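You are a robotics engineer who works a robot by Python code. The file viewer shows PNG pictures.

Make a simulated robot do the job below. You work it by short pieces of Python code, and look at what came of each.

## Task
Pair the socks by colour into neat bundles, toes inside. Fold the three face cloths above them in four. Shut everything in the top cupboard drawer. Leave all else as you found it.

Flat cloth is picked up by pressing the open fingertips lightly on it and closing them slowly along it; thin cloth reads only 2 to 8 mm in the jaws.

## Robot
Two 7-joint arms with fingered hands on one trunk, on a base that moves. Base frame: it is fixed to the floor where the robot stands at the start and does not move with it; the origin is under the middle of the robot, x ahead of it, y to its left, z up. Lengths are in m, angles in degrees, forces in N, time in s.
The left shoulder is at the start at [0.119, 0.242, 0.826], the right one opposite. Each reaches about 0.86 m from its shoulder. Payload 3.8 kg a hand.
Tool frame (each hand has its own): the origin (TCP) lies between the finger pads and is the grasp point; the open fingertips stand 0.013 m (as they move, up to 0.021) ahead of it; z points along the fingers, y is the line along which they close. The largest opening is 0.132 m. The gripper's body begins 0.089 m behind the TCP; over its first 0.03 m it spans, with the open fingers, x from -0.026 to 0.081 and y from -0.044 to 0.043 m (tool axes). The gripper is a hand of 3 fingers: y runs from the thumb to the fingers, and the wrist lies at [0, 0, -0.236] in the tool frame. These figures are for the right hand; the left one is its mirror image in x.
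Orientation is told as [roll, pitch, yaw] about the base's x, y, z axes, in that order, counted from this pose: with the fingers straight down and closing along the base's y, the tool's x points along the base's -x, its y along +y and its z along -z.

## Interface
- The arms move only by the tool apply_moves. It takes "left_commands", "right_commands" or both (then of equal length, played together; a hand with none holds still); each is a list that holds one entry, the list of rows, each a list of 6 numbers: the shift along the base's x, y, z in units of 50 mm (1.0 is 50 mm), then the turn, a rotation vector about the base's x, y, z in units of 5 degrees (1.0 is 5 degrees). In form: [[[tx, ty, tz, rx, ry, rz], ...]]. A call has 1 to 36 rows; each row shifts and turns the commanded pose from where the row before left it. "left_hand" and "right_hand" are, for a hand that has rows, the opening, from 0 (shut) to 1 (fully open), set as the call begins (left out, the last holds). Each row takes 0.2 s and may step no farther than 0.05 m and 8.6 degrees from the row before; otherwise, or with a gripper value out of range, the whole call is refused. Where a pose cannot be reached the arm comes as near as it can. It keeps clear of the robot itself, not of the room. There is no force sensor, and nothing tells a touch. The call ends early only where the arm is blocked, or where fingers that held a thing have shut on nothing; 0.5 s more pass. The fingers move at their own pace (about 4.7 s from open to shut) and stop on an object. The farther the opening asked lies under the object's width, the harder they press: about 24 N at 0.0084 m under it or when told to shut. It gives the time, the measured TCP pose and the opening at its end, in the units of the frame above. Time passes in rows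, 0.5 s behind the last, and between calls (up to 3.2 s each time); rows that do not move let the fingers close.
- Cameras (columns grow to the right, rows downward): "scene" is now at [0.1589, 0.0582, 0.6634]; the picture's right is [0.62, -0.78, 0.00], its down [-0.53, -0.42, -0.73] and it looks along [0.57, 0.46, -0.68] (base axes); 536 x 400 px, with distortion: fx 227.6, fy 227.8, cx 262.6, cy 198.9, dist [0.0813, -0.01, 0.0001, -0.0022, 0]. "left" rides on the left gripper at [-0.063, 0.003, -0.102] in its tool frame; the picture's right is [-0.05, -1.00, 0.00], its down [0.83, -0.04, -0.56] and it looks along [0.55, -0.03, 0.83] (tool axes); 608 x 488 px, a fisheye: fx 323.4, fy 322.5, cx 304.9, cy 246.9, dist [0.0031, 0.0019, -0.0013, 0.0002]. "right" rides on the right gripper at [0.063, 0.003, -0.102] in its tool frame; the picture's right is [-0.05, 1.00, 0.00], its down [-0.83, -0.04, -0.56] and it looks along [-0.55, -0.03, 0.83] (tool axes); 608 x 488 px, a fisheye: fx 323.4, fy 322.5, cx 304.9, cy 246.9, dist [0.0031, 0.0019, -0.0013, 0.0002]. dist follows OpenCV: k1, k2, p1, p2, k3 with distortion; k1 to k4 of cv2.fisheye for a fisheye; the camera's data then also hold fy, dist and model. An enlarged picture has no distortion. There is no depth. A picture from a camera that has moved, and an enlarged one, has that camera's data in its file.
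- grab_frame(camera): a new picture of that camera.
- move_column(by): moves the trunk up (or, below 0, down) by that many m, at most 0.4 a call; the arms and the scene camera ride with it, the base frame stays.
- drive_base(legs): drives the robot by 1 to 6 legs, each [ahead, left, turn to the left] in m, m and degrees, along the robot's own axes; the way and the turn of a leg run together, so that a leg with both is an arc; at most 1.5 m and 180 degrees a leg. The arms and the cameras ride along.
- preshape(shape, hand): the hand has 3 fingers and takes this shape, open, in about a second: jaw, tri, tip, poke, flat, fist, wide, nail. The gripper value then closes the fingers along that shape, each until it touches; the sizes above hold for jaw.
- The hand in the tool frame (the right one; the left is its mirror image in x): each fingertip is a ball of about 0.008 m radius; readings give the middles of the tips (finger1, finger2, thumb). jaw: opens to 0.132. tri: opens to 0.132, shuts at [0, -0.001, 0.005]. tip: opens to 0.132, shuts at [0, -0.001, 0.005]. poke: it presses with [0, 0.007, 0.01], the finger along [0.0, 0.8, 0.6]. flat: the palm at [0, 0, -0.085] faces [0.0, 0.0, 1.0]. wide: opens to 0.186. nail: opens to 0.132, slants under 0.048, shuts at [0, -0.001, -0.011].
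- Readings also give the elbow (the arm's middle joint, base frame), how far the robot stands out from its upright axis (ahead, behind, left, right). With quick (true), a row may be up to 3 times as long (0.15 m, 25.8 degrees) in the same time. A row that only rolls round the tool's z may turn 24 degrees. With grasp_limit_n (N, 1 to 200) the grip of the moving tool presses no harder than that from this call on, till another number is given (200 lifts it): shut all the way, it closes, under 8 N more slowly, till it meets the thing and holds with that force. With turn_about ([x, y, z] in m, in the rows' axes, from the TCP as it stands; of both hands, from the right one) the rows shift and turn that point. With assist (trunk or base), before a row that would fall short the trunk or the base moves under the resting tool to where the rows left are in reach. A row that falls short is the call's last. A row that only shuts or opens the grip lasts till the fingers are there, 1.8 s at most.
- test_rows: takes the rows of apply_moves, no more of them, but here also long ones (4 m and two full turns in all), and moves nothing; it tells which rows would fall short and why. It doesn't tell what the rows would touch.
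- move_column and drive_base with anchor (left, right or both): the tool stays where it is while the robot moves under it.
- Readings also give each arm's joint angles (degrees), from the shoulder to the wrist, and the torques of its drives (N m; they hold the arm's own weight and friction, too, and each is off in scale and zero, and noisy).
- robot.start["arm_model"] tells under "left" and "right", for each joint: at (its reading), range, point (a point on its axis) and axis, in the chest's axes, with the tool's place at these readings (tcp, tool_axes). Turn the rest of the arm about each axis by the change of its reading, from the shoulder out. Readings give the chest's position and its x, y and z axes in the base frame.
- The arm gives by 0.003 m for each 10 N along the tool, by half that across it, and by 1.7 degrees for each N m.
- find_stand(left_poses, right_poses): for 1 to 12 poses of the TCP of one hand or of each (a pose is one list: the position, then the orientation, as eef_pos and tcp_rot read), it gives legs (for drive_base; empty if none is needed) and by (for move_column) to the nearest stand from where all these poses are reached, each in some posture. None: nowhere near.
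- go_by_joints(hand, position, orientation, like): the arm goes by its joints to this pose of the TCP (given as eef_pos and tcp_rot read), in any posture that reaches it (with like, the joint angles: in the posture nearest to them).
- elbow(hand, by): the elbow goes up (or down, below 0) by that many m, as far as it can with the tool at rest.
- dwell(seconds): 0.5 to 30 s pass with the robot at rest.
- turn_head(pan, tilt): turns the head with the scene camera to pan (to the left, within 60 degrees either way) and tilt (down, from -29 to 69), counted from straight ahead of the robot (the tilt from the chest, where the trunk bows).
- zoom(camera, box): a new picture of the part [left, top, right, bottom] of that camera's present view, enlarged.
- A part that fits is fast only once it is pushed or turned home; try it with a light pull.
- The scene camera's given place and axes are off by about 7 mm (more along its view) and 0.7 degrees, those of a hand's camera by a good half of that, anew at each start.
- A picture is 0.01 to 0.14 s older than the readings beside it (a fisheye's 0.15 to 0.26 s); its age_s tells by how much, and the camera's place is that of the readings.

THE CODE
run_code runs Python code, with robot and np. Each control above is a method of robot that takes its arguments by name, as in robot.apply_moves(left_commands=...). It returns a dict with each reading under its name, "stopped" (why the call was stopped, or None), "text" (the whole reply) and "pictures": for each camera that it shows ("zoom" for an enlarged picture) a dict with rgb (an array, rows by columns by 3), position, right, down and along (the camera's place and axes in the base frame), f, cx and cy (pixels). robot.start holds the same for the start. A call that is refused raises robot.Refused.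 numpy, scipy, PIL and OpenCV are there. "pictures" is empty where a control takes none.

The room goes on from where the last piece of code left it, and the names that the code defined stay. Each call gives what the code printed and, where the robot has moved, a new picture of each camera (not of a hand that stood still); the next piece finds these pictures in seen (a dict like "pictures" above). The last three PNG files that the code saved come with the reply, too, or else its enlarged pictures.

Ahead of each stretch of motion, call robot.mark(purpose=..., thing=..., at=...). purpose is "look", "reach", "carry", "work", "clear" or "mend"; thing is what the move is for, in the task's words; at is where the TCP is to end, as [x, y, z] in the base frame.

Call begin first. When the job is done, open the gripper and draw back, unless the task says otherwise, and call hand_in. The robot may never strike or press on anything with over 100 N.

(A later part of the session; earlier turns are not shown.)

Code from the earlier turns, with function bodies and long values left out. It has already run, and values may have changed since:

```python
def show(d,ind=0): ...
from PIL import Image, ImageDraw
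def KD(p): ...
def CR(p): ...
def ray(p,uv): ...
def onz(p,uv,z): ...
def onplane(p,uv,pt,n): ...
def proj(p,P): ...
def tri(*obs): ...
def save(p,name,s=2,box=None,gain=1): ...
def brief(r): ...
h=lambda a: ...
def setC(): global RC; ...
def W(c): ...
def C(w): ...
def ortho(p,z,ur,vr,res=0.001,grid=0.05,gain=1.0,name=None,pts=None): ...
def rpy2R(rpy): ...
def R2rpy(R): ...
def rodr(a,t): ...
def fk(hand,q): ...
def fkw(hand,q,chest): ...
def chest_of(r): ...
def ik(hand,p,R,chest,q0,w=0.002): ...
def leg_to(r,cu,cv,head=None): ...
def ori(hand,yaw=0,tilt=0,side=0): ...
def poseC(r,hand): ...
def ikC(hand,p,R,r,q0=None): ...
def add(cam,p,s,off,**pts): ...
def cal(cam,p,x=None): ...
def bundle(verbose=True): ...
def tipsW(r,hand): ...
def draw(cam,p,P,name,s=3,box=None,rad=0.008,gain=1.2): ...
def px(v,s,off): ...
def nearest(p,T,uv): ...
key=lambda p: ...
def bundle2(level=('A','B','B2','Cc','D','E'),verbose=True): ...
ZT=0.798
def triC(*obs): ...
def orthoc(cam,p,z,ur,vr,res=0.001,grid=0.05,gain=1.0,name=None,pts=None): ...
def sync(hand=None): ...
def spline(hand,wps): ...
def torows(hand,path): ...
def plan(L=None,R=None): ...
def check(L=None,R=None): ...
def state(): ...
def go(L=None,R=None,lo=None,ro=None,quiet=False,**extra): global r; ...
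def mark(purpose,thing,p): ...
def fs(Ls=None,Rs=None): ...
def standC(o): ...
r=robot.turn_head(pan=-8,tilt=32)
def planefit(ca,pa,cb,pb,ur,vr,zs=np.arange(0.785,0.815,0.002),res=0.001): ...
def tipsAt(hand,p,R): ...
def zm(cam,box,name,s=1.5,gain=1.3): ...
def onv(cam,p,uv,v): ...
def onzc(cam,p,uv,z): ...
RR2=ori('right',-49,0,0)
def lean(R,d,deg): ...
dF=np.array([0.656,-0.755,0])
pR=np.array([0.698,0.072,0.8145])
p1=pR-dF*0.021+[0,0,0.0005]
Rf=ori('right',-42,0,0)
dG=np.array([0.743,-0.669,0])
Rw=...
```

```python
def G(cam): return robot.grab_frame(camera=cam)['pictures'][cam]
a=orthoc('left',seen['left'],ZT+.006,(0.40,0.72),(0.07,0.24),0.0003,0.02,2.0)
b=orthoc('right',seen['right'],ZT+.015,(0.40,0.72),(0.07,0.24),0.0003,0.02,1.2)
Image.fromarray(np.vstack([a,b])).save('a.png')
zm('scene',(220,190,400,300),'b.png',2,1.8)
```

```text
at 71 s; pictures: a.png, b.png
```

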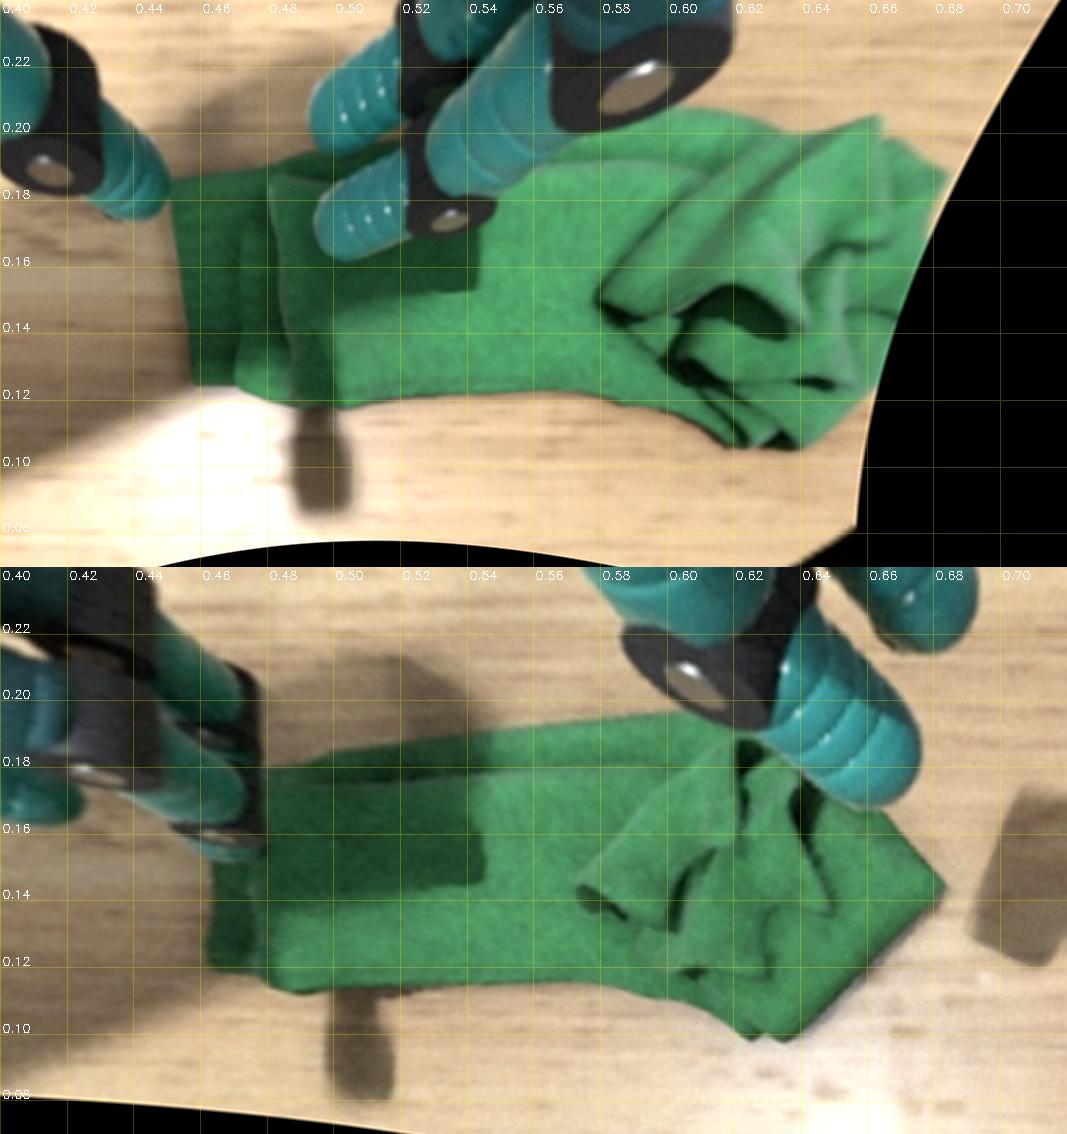

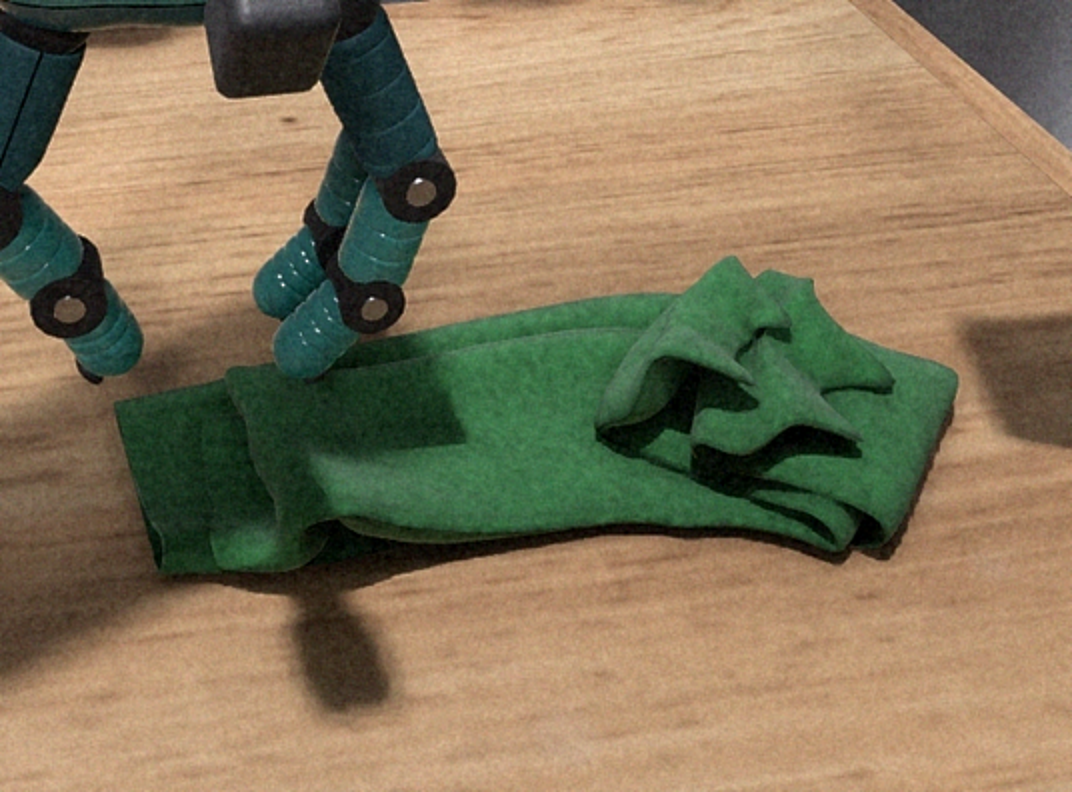

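```python
RL3=ori('left',3,0,3); pL=np.array([0.483,0.154,0.8145])
go([(4,pL+[0,0,0.008],RL3),(6,pL,RL3)])
mark('work','fold the green cuffs over the toes',[0.66,0.145,0.84])
go([(6,pL+[0.014,0,0.0005],None),(7,None,None)],lo=0,quiet=True); print(r['left_fingertips'])
go([(5,pL+[0.028,0,0.05],ori('left',0,0,-5))])
zm('scene',(220,170,400,300),'b.png',2,1.8); zm('left',(150,80,420,320),'c.png',1.2,2)
```

```text
left C [0.4829 0.155  0.816 ] off mm [-0.1  1.   1.5] deg [0.  0.3 0. ] open 0.0293 q [67, 15, -57, 76, 59, -93, -21]
   tips [[0.5071, 0.1443, 0.8113], [0.5053, 0.1687, 0.8124], [0.4587, 0.1537, 0.8111]] tq [13.6, 2.35, 3.6, 2.83, -0.04, 0.29, -0.05]
right C [0.7004 0.1307 0.9404] off mm [0.4 0.7 0.4] deg [ 0.  -0.  -0.1] open 0.0183 q [74, 76, -68, 108, 98, -76, -22]
   tips [[0.6791, 0.1243, 0.939], [0.6882, 0.1477, 0.938], [0.7161, 0.1246, 0.9335]] tq [6.93, 7.24, 5.28, -0.36, 0.01, 0.11, -0.59]
t 72.0 stopped None
[[-0.012, 0.005, 0.0051], [0.0111, 0.0058, 0.0061], [0.0002, -0.015, 0.0051]]
left C [0.51   0.1544 0.8638] off mm [-1.   0.4 -0.7] deg [-0.1 -0.   0.2] open 0.0 q [77, 8, -58, 68, 61, -102, -22]
   tips [[0.5126, 0.1419, 0.8585], [0.5134, 0.1664, 0.8586], [0.4974, 0.1546, 0.8616]] tq [16.7, 2.07, 4.62, 3.15, -0.03, -0.14, 0.03]
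right C [0.7004 0.1308 0.9401] off mm [0.4 0.8 0.1] deg [ 0.  -0.  -0.1] open 0.0183 q [74, 76, -68, 108, 98, -76, -22]
   tips [[0.6791, 0.1244, 0.9387], [0.6881, 0.1478, 0.9377], [0.7161, 0.1247, 0.9332]] tq [7.02, 7.96, 5.5, 0.04, 0.12, 0.06, -0.53]
t 75.5 stopped None
at 75 s; pictures: scene, left, b.png, c.png
```

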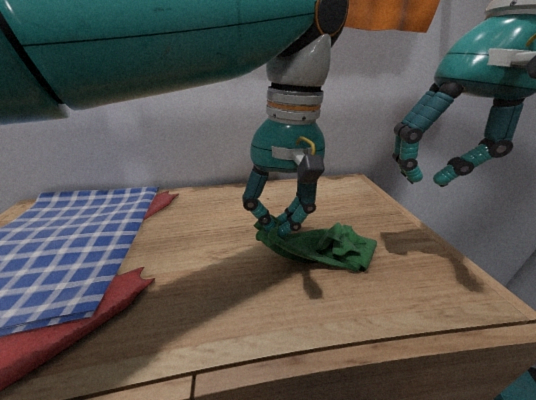

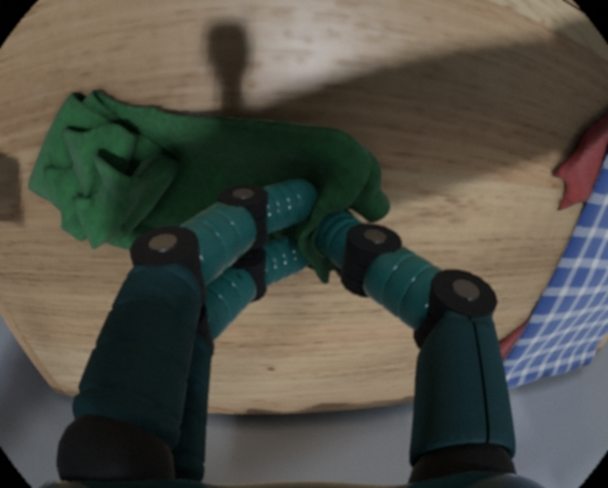

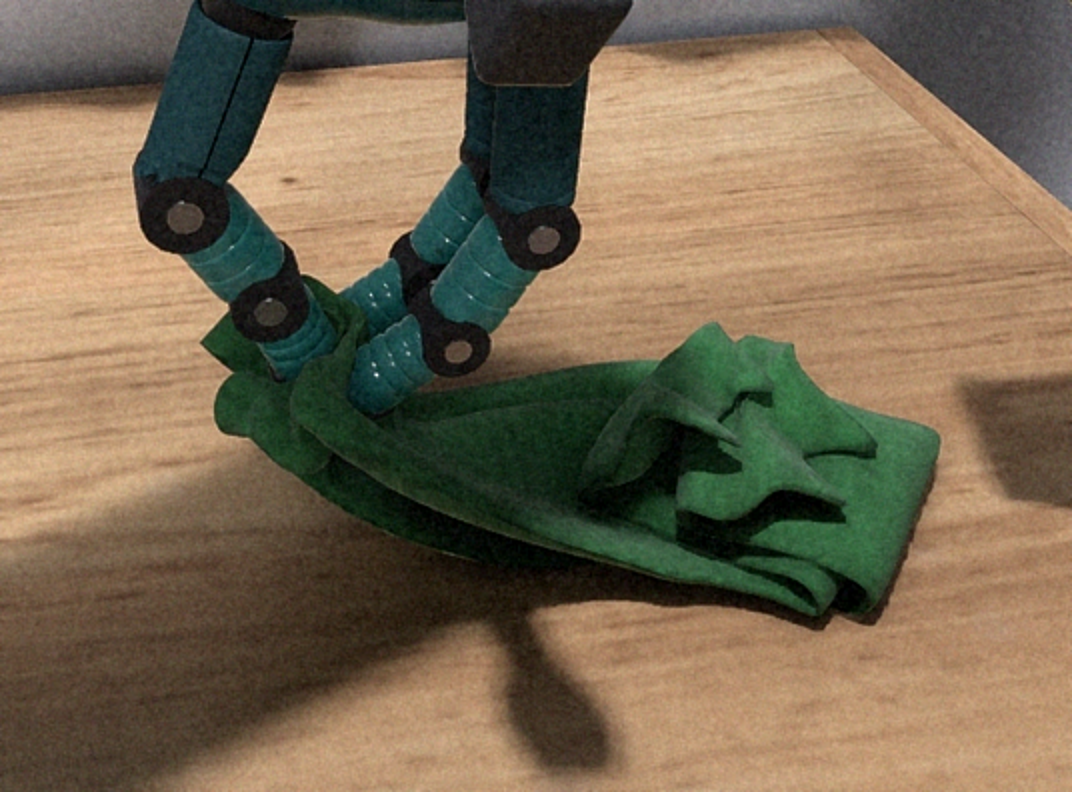

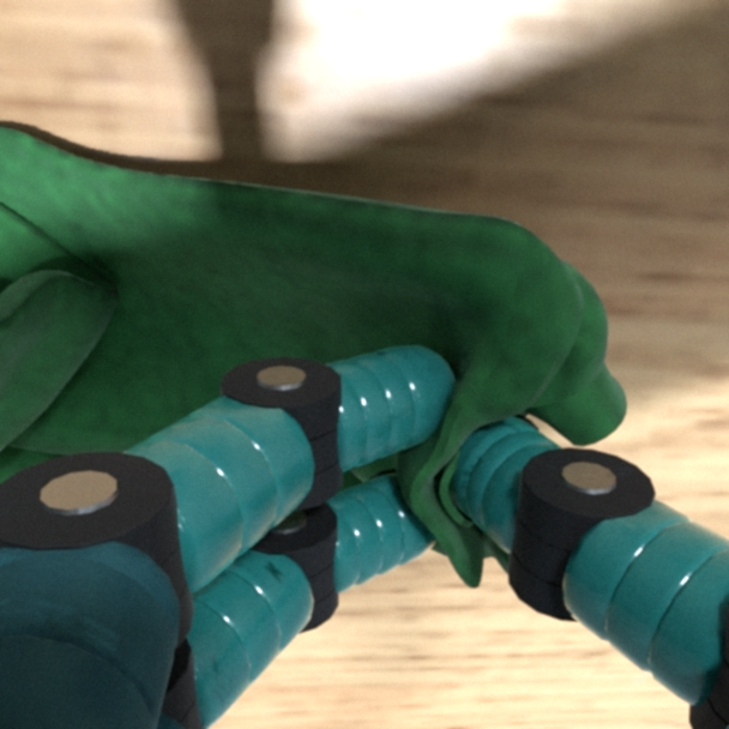

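```python
for tl in (0,10,15,20,25):
    for sd in (0,-10,10):
        q,e,ea=ikC('left',[0.665,0.145,0.85],ori('left',-8,tl,sd),r,r['left_joint angles']); print(tl,sd,q.round(),round(e,4),round(ea,1))
```

```text
0 0 [ 98. -22. -80.  13.  91. -79. -44.] 0.0042 0.6
0 -10 [101. -22. -89.  18.  96. -83. -39.] 0.0239 3.6
0 10 [ 83. -11. -54.  41.  62. -82. -35.] 0.0 0.0
10 0 [ 87. -16. -61.  39.  54. -84. -28.] 0.0 0.0
10 -10 [101. -22. -89.  24.  87. -80. -31.] 0.0105 1.5
10 10 [ 79.  -7. -60.  56.  53. -81. -25.] 0.0 0.0
15 0 [ 85. -14. -64.  47.  50. -85. -23.] 0.0 0.0
15 -10 [100. -22. -89.  27.  81. -79. -26.] 0.005 0.7
15 10 [ 78.  -6. -62.  62.  48. -80. -20.] 0.0 0.0
20 0 [ 84. -13. -67.  53.  46. -85. -18.] 0.0 0.0
20 -10 [ 98. -22. -86.  31.  71. -80. -21.] 0.0006 0.1
20 10 [ 77.  -5. -65.  66.  43. -80. -16.] 0.0 0.0
25 0 [ 83. -12. -70.  57.  41. -85. -14.] 0.0 0.0
25 -10 [ 89. -22. -71.  38.  45. -87. -19.] 0.0 0.0
25 10 [ 77.  -5. -68.  69.  38. -81. -12.] 0.0 0.0
at 75 s; pictures: none, as the robot has not moved
```

```python
Lw=[(4,[0.555,0.153,0.888],ori('left',-3,5,-5)),(8,[0.61,0.149,0.882],ori('left',-6,10,-3)),(14,[0.664,0.142,0.848],ori('left',-10,15,0))]
Rw=[(10,[0.84,0.12,0.94],ori('right',-10,0,-15))]
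check(Lw,Rw)
go(Lw,Rw)
zm('scene',(260,170,440,300),'b.png',2,1.8); zm('left',(150,80,450,340),'c.png',1.2,2); zm('right',(300,30,560,260),'a.png',1.2,1.3)
```

```text
left_commands 14 max step 0.016 m 1.9 deg
right_commands 14 max step 0.021 m 1.7 deg
every row is in reach
left fingertips at the last pose, as now bent (base frame): [[0.983, 0.163, 0.839], [0.993, 0.184, 0.845], [0.974, 0.179, 0.844]]
right fingertips at the last pose, as now bent (base frame): [[1.13, 0.105, 0.94], [1.14, 0.127, 0.939], [1.166, 0.102, 0.931]]
left C [0.6637 0.1434 0.8471] off mm [-0.3  1.4 -0.9] deg [-0.4  0.1  0.1] open 0.0 q [85, -14, -65, 47, 51, -84, -25]
   tips [[0.6645, 0.1323, 0.8389], [0.6696, 0.1555, 0.8452], [0.6515, 0.1465, 0.8445]] tq [14.55, 2.02, 3.81, 3.15, -0.2, 0.14, -0.01]
right C [0.8409 0.1207 0.9402] off mm [0.9 0.7 0.2] deg [-0.3 -0.1  0.1] open 0.0183 q [63, 90, -63, 97, 110, -74, -61]
   tips [[0.821, 0.1108, 0.9403], [0.8258, 0.1355, 0.9395], [0.8567, 0.1177, 0.9318]] tq [5.94, 10.31, 5.01, -0.78, 0.27, 0.01, -0.55]
t 78.6 stopped None
at 79 s; pictures: scene, right, left, b.png, c.png, a.png
```

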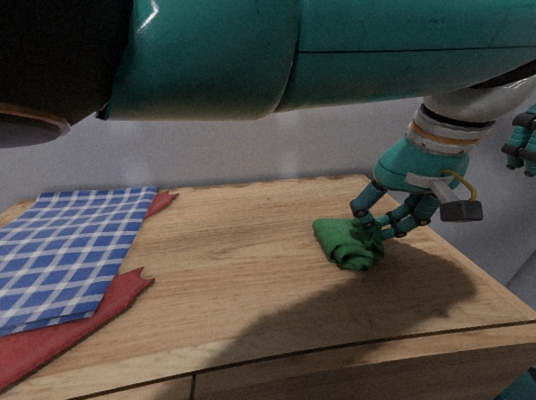

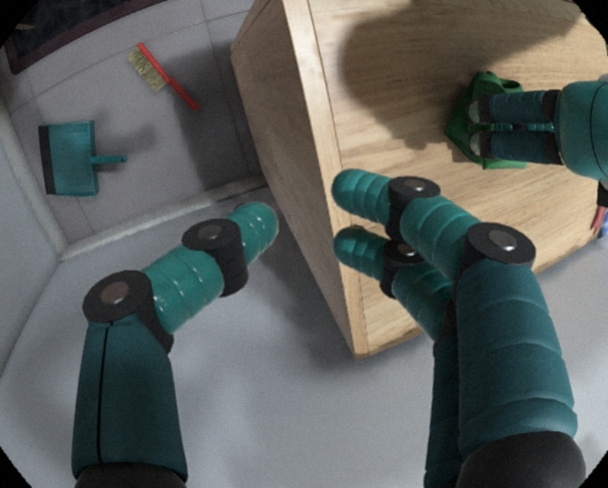

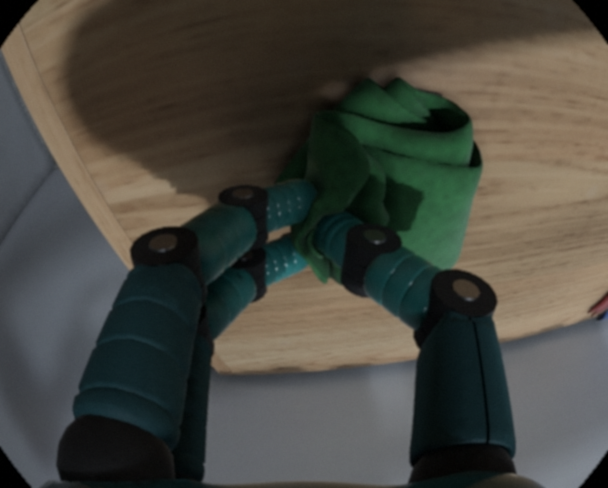

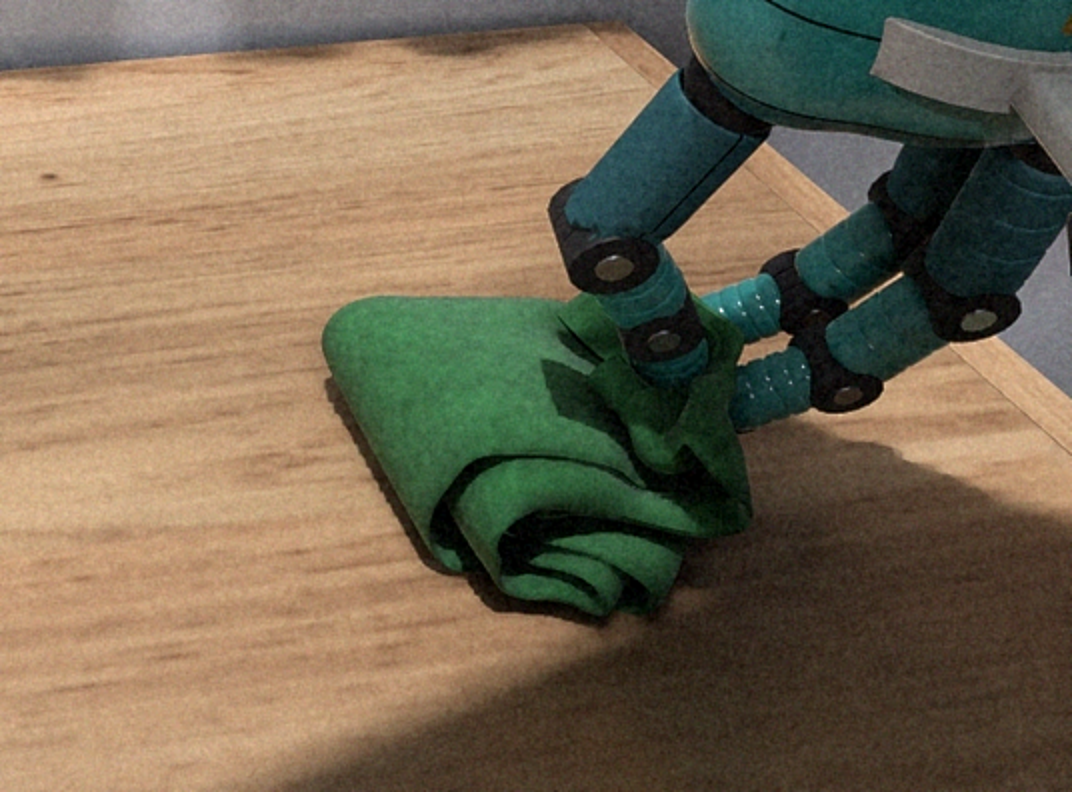

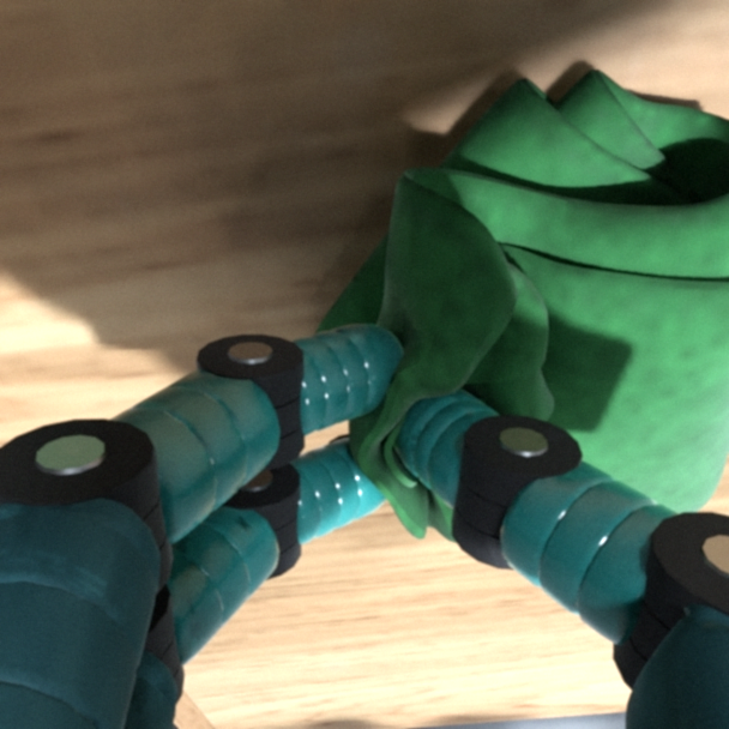

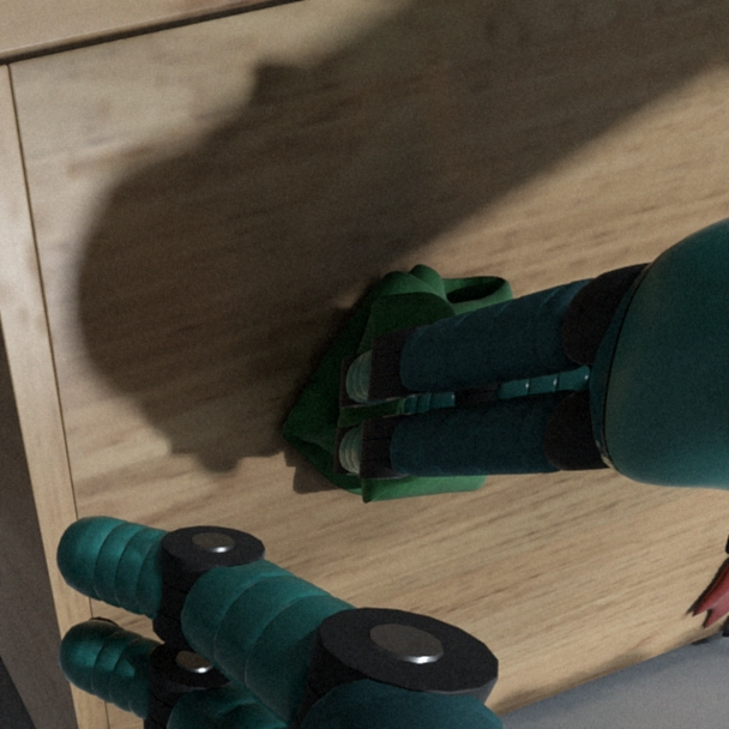

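```python
go([(3,[0.676,0.140,0.838],ori('left',-10,17,5))],quiet=True)
mark('clear','green bundle',[0.55,0.15,0.95])
go([(6,[0.690,0.138,0.838],ori('left',-10,17,12)),(10,[0.712,0.136,0.836],ori('left',-10,17,18))],lo=0.03,quiet=True)
go([(4,[0.70,0.137,0.885],ori('left',-10,15,14)),(13,[0.52,0.15,0.94],ori('left',-3,8,8))])
zm('scene',(260,170,440,300),'b.png',2,1.8); zm('left',(60,30,330,300),'c.png',1.2,2); zm('right',(380,30,580,230),'a.png',1.2,1.3)
```

```text
left C [0.5199 0.1515 0.9391] off mm [-0.1  1.5 -0.9] deg [-0.1 -0.3  0. ] open 0.0296 q [76, 17, -52, 89, 62, -98, -17]
   tips [[0.5431, 0.1387, 0.936], [0.5437, 0.1628, 0.9396], [0.4964, 0.1537, 0.9309]] tq [16.17, 2.63, 5.13, 2.7, -0.05, 0.08, -0.02]
right C [0.8409 0.1207 0.9402] off mm [0.9 0.7 0.2] deg [-0.3 -0.1  0.1] open 0.0183 q [63, 90, -63, 97, 110, -74, -61]
   tips [[0.821, 0.1108, 0.9403], [0.8258, 0.1355, 0.9395], [0.8567, 0.1177, 0.9318]] tq [5.92, 9.77, 4.75, -0.99, 0.19, 0.03, -0.57]
t 85.4 stopped None
at 85 s; pictures: scene, left, b.png, c.png, a.png
```

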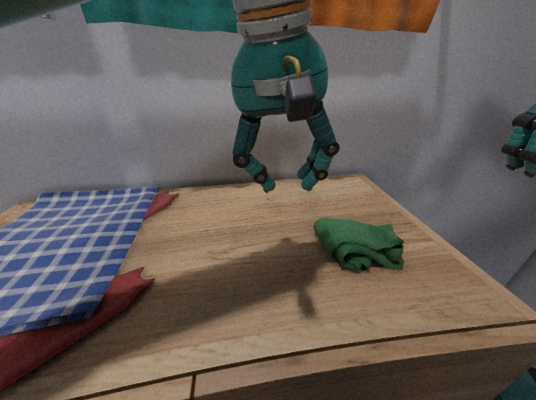

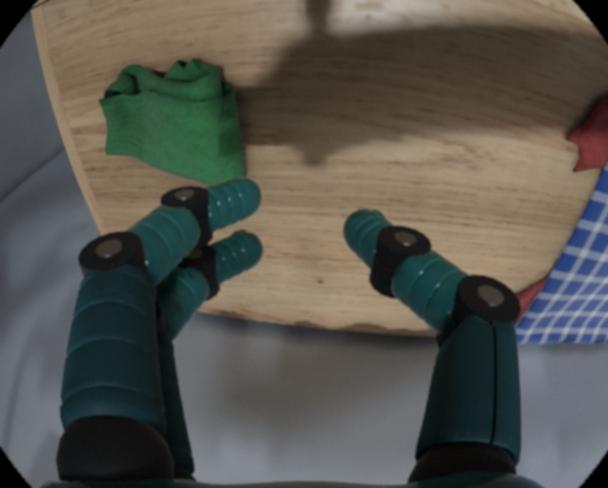

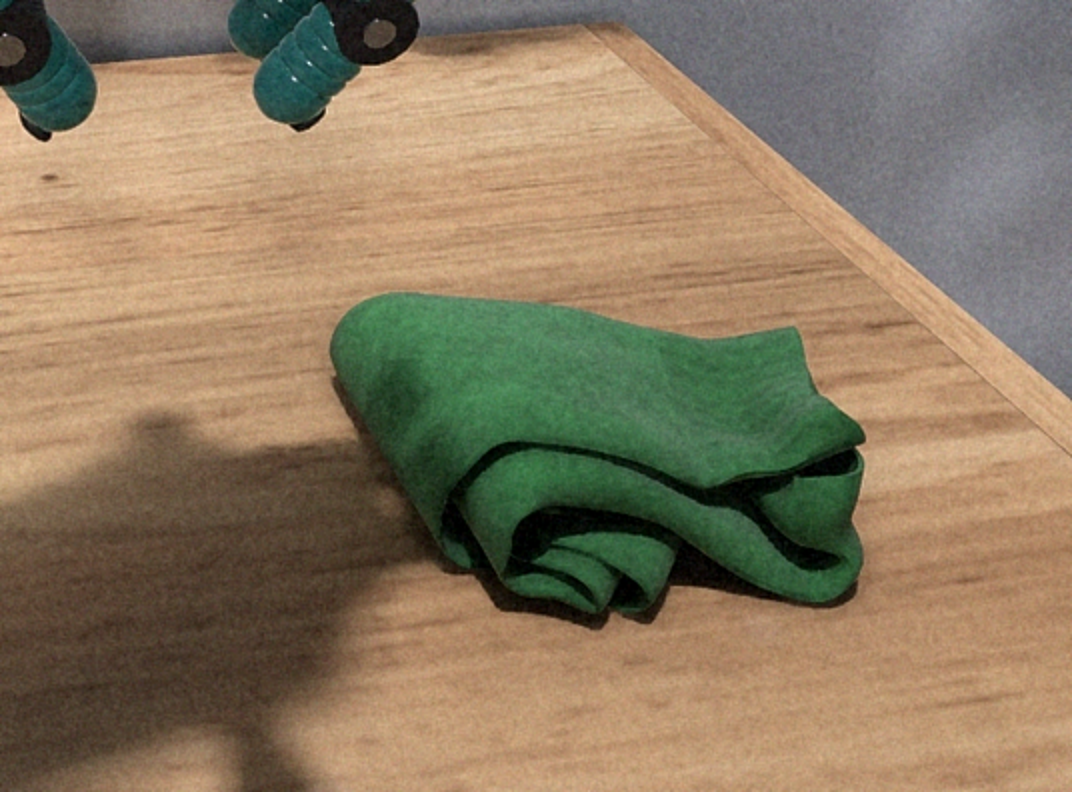

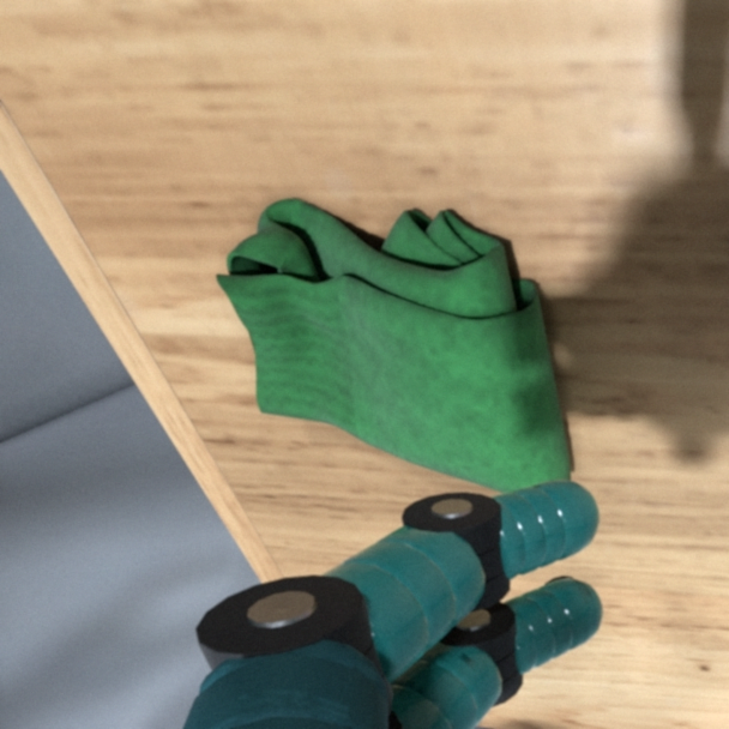

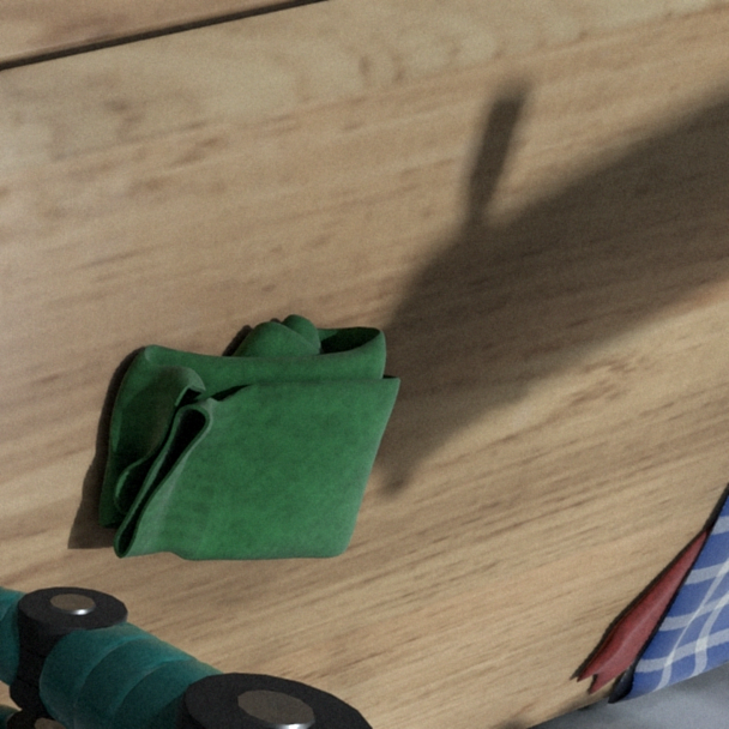

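```python
mark('reach','front red sock',[0.35,0.15,0.94])
r=robot.drive_base(legs=[leg_to(r,0.28,-0.303)]); print(C(r['robot x, y, heading'][:2]+[0]),r['robot x, y, heading'],r['stopped'])
sync(); state()
```

```text
[ 0.2852 -0.3031  0.    ] [0.51, -0.1687, 76.1] None
left C [0.3556 0.1452 0.939 ] off mm [0. 0. 0.] deg [0. 0. 0.] open 0.0296 q [76, 17, -52, 89, 62, -98, -17]
   tips [[0.3788, 0.1324, 0.9359], [0.3794, 0.1565, 0.9394], [0.3321, 0.1473, 0.9308]] tq [15.4, 2.72, 5.39, 2.94, -0.06, 0.19, 0.01]
right C [0.6768 0.1155 0.9405] off mm [0. 0. 0.] deg [0. 0. 0.] open 0.0183 q [63, 90, -63, 97, 110, -74, -61]
   tips [[0.6568, 0.1055, 0.9406], [0.6616, 0.1301, 0.9398], [0.6926, 0.1124, 0.9321]] tq [6.27, 10.39, 4.54, -0.58, 0.16, 0.04, -0.53]
t 87.8 stopped None
at 88 s; pictures: scene, right, left
```

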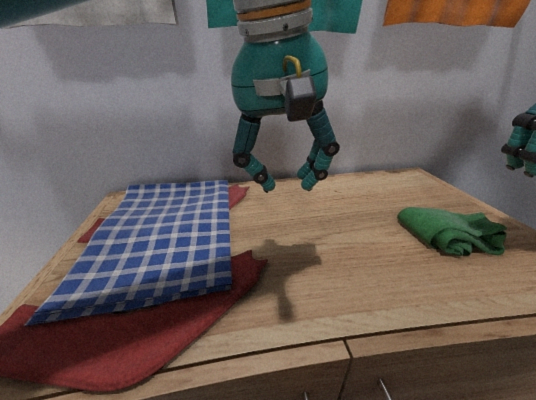

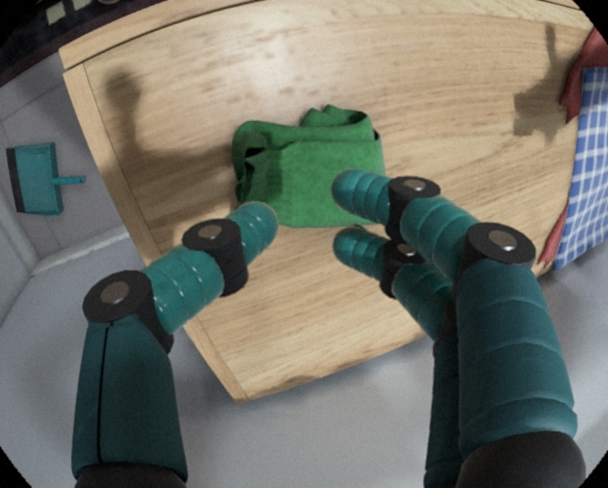

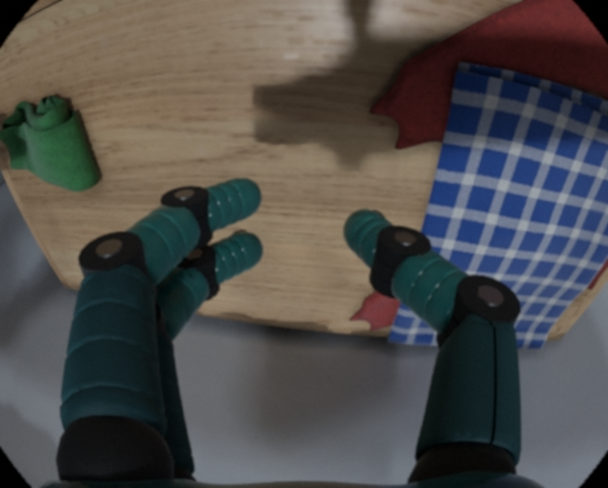

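```python
S9=dict(seen)
RL=ori('left',-18,0,0); RR=ori('right',80,0,0)
L=[(9,[0.14,0.09,0.90],ori('left',-12,3,2)),(16,[0.04,0.072,0.85],RL)]
R=[(9,[0.42,0.13,0.90],ori('right',45,0,-5)),(17,[0.302,0.134,0.85],RR)]
check(L,R)
mark('reach','front red sock',[0.04,0.072,0.815])
go(L,R,lo=0.03,ro=0.03)
tl=tipsAt('left',[0.04,0.072,0.815],RL); tr=tipsAt('right',[0.302,0.134,0.815],RR)
a=orthoc('left',G('left'),ZT+.006,(-0.03,0.15),(0.0,0.16),0.0003,0.02,1.8,pts=tl)
b=orthoc('right',G('right'),ZT+.006,(0.2,0.38),(0.04,0.2),0.0003,0.02,1.1,pts=tr)
Image.fromarray(np.hstack([a,b[:a.shape[0]]])).save('a.png')
```

```text
left_commands 17 max step 0.034 m 1.8 deg
right_commands 17 max step 0.039 m 8.3 deg
every row is in reach
left fingertips at the last pose, as now bent (base frame): [[0.375, 0.232, 0.845], [0.388, 0.252, 0.845], [0.342, 0.267, 0.846]]
right fingertips at the last pose, as now bent (base frame): [[0.635, 0.23, 0.844], [0.613, 0.24, 0.844], [0.638, 0.267, 0.845]]
left C [0.0407 0.0728 0.8504] off mm [0.7 0.8 0.4] deg [ 0.3 -0.1  0.1] open 0.0296 q [50, 63, -51, 118, 72, -90, -47]
   tips [[0.0591, 0.0541, 0.8457], [0.0662, 0.0774, 0.846], [0.0174, 0.0804, 0.8454]] tq [10.69, 7.7, 5.08, 2.6, -0.01, 0.09, 0.02]
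right C [0.3021 0.1344 0.8501] off mm [0.1 0.4 0.1] deg [-0.1  0.1  0. ] open 0.0293 q [82, 31, -78, 90, 80, -81, -95]
   tips [[0.3097, 0.1092, 0.8447], [0.2862, 0.1137, 0.8454], [0.3061, 0.1575, 0.8458]] tq [9.55, 5.81, 4.64, 0.69, 0.02, 0.1, -0.49]
t 91.6 stopped None
at 92 s; pictures: scene, right, left, a.png
```

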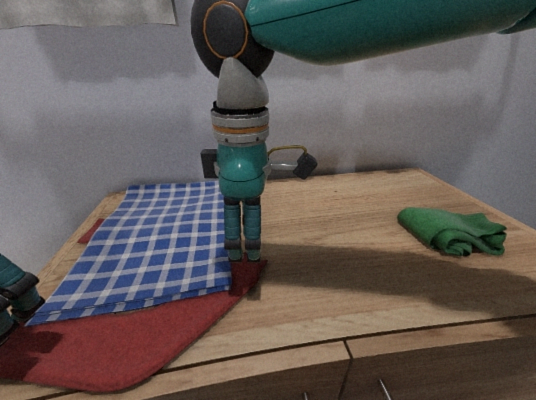

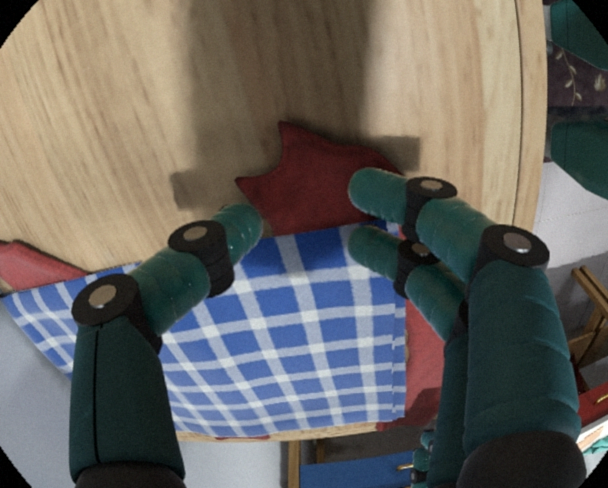

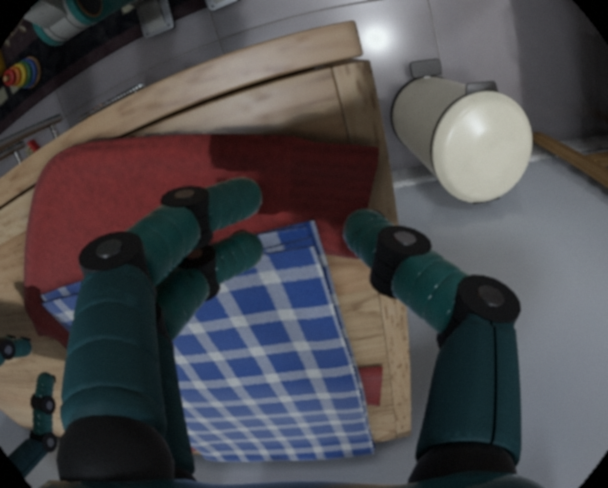

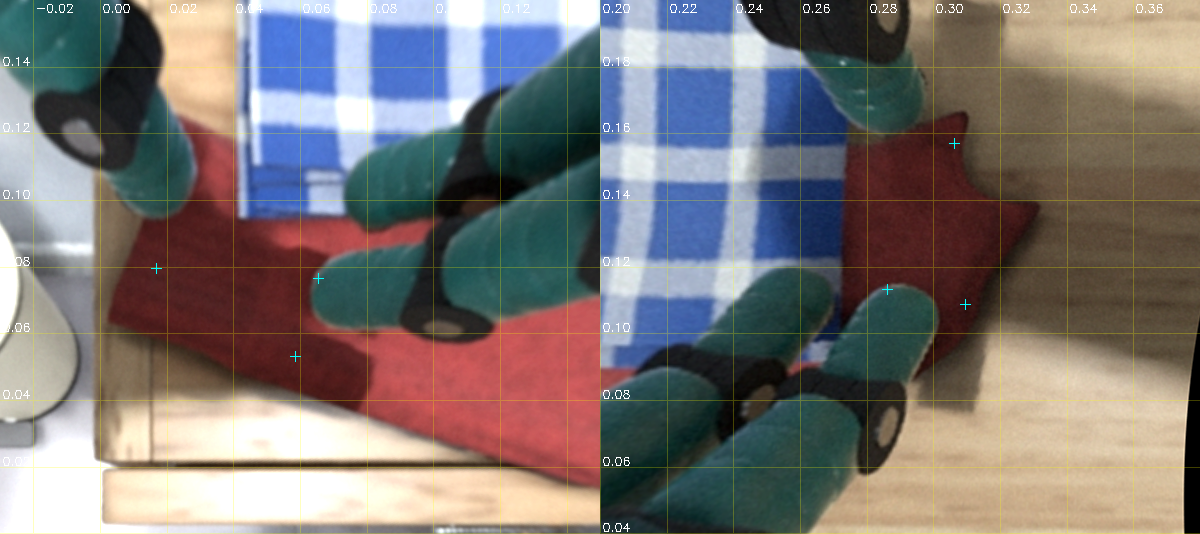

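```python
RR=ori('right',87,0,0)
pL=np.array([0.039,0.074,0.8132]); pR=np.array([0.301,0.129,0.8132]); dL=np.array([0.951,-0.309,0])
go([(4,pL+[0,0,0.008],RL),(6,pL,RL)],[(4,pR+[0,0,0.008],RR),(6,pR,RR)])
go([(6,pL+dL*0.014+[0,0,0.0005],None),(7,None,None)],[(6,pR+[0.001,-0.004,0.0005],None)],lo=0,ro=0,quiet=True); print(r['left_fingertips'],r['right_fingertips'])
mark('carry','front red sock out from under the towel',[0.07,0.03,0.87])
go([(2,pL+dL*0.016+[0,-0.004,0.007],None),(7,[0.07,0.025,0.824],None),(11,[0.085,0.01,0.885],None)],[(2,pR+[0.003,-0.01,0.007],None),(7,[0.318,0.07,0.824],None),(11,[0.330,0.06,0.885],None)])
```

```text
left C [0.0392 0.0739 0.8144] off mm [ 0.2 -0.1  1.2] deg [0.3 0.  0. ] open 0.03 q [48, 61, -53, 114, 68, -87, -49]
   tips [[0.0576, 0.0551, 0.8097], [0.0647, 0.0784, 0.8099], [0.0159, 0.0815, 0.8094]] tq [9.87, 6.78, 4.37, 2.13, 0.03, 0.13, -0.03]
right C [0.3015 0.1291 0.8149] off mm [0.5 0.1 1.7] deg [-0.2  0.1  0.1] open 0.03 q [79, 30, -80, 88, 78, -78, -102]
   tips [[0.3122, 0.105, 0.8096], [0.2884, 0.1066, 0.8102], [0.3027, 0.1526, 0.8105]] tq [8.55, 5.08, 3.58, -0.02, -0.15, 0.14, -0.56]
t 93.1 stopped None
[[-0.0122, 0.0062, 0.0054], [0.0111, 0.0063, 0.0063], [-0.0001, -0.0087, 0.0049]] [[0.0122, 0.0056, 0.0062], [-0.0116, 0.0063, 0.0057], [-0.0002, -0.0092, 0.0053]]
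left C [0.085  0.0096 0.8855] off mm [-0.  -0.4  0.5] deg [-0.1 -0.1  0. ] open 0.0 q [52, 61, -50, 132, 74, -97, -32]
   tips [[0.0866, -0.003, 0.8797], [0.0939, 0.0201, 0.8793], [0.0779, 0.0117, 0.8811]] tq [10.69, 6.71, 4.72, 1.9, 0.1, -0.04, -0.03]
right C [0.3308 0.0597 0.8847] off mm [ 0.8 -0.3 -0.3] deg [0.  0.1 0. ] open 0.0 q [82, 40, -76, 112, 80, -85, -89]
   tips [[0.3427, 0.0535, 0.8785], [0.3182, 0.0552, 0.8798], [0.331, 0.0671, 0.8804]] tq [8.77, 5.78, 4.65, 0.21, 0.12, -0.1, -0.55]
t 97.7 stopped None
at 98 s; pictures: scene, right, left
```

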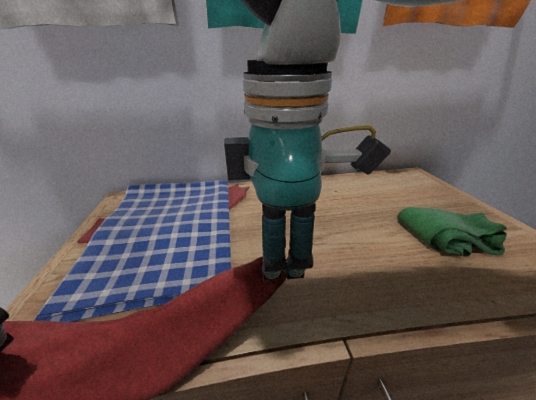

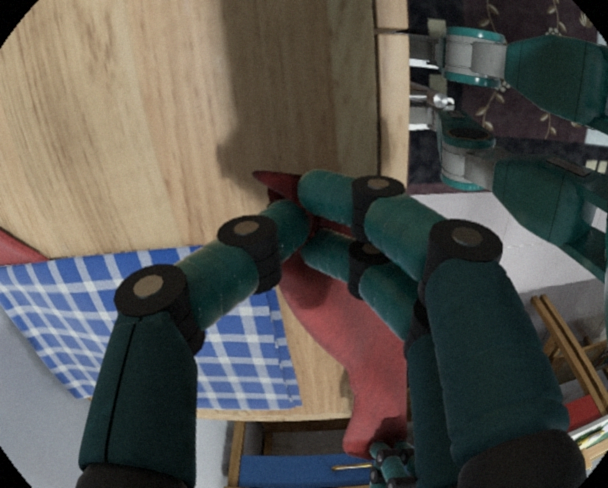

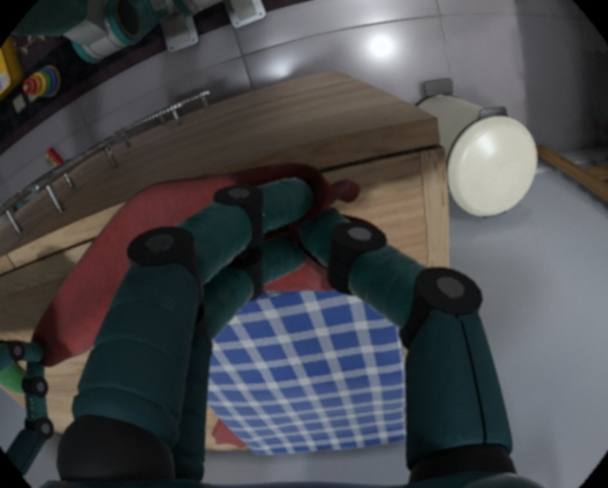

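```python
mark('carry','front red sock to the middle of the top',[0.337,0.23,0.82])
L=[(6,[0.21,0.11,0.915],None),(12,[0.343,0.180,0.880],None),(16,[0.338,0.218,0.842],None),(19,[0.336,0.230,0.820],None)]
R=[(6,[0.455,0.165,0.915],None),(12,[0.591,0.238,0.880],None),(16,[0.587,0.274,0.842],None),(19,[0.586,0.285,0.820],None)]
check(L,R); go(L,R)
zm('scene',(220,150,480,300),'b.png',2,1.8)
```

```text
left_commands 19 max step 0.036 m 0.0 deg
right_commands 19 max step 0.036 m 0.0 deg
every row is in reach
left fingertips at the last pose, as now bent (base frame): [[0.685, 0.323, 0.814], [0.698, 0.343, 0.814], [0.681, 0.339, 0.816]]
right fingertips at the last pose, as now bent (base frame): [[0.953, 0.32, 0.813], [0.93, 0.328, 0.814], [0.945, 0.336, 0.814]]
left C [0.3355 0.2298 0.8199] off mm [-0.5 -0.2 -0.1] deg [0.2 0.2 0. ] open 0.0 q [82, 4, -64, 39, 69, -83, -59]
   tips [[0.3371, 0.2172, 0.8141], [0.3444, 0.2403, 0.8137], [0.3284, 0.2319, 0.8155]] tq [16.88, 3.95, 3.25, 2.93, -0.03, -0.01, -0.01]
right C [0.5862 0.2846 0.8197] off mm [ 0.2 -0.4 -0.3] deg [0.  0.2 0.1] open 0.0 q [75, 44, -73, 50, 88, -76, -157]
   tips [[0.5981, 0.2783, 0.8135], [0.5735, 0.28, 0.8148], [0.5864, 0.292, 0.8154]] tq [10.81, 8.76, 3.44, 0.06, -0.08, -0.01, -0.55]
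t 102.7 stopped None
at 103 s; pictures: scene, right, left, b.png
```

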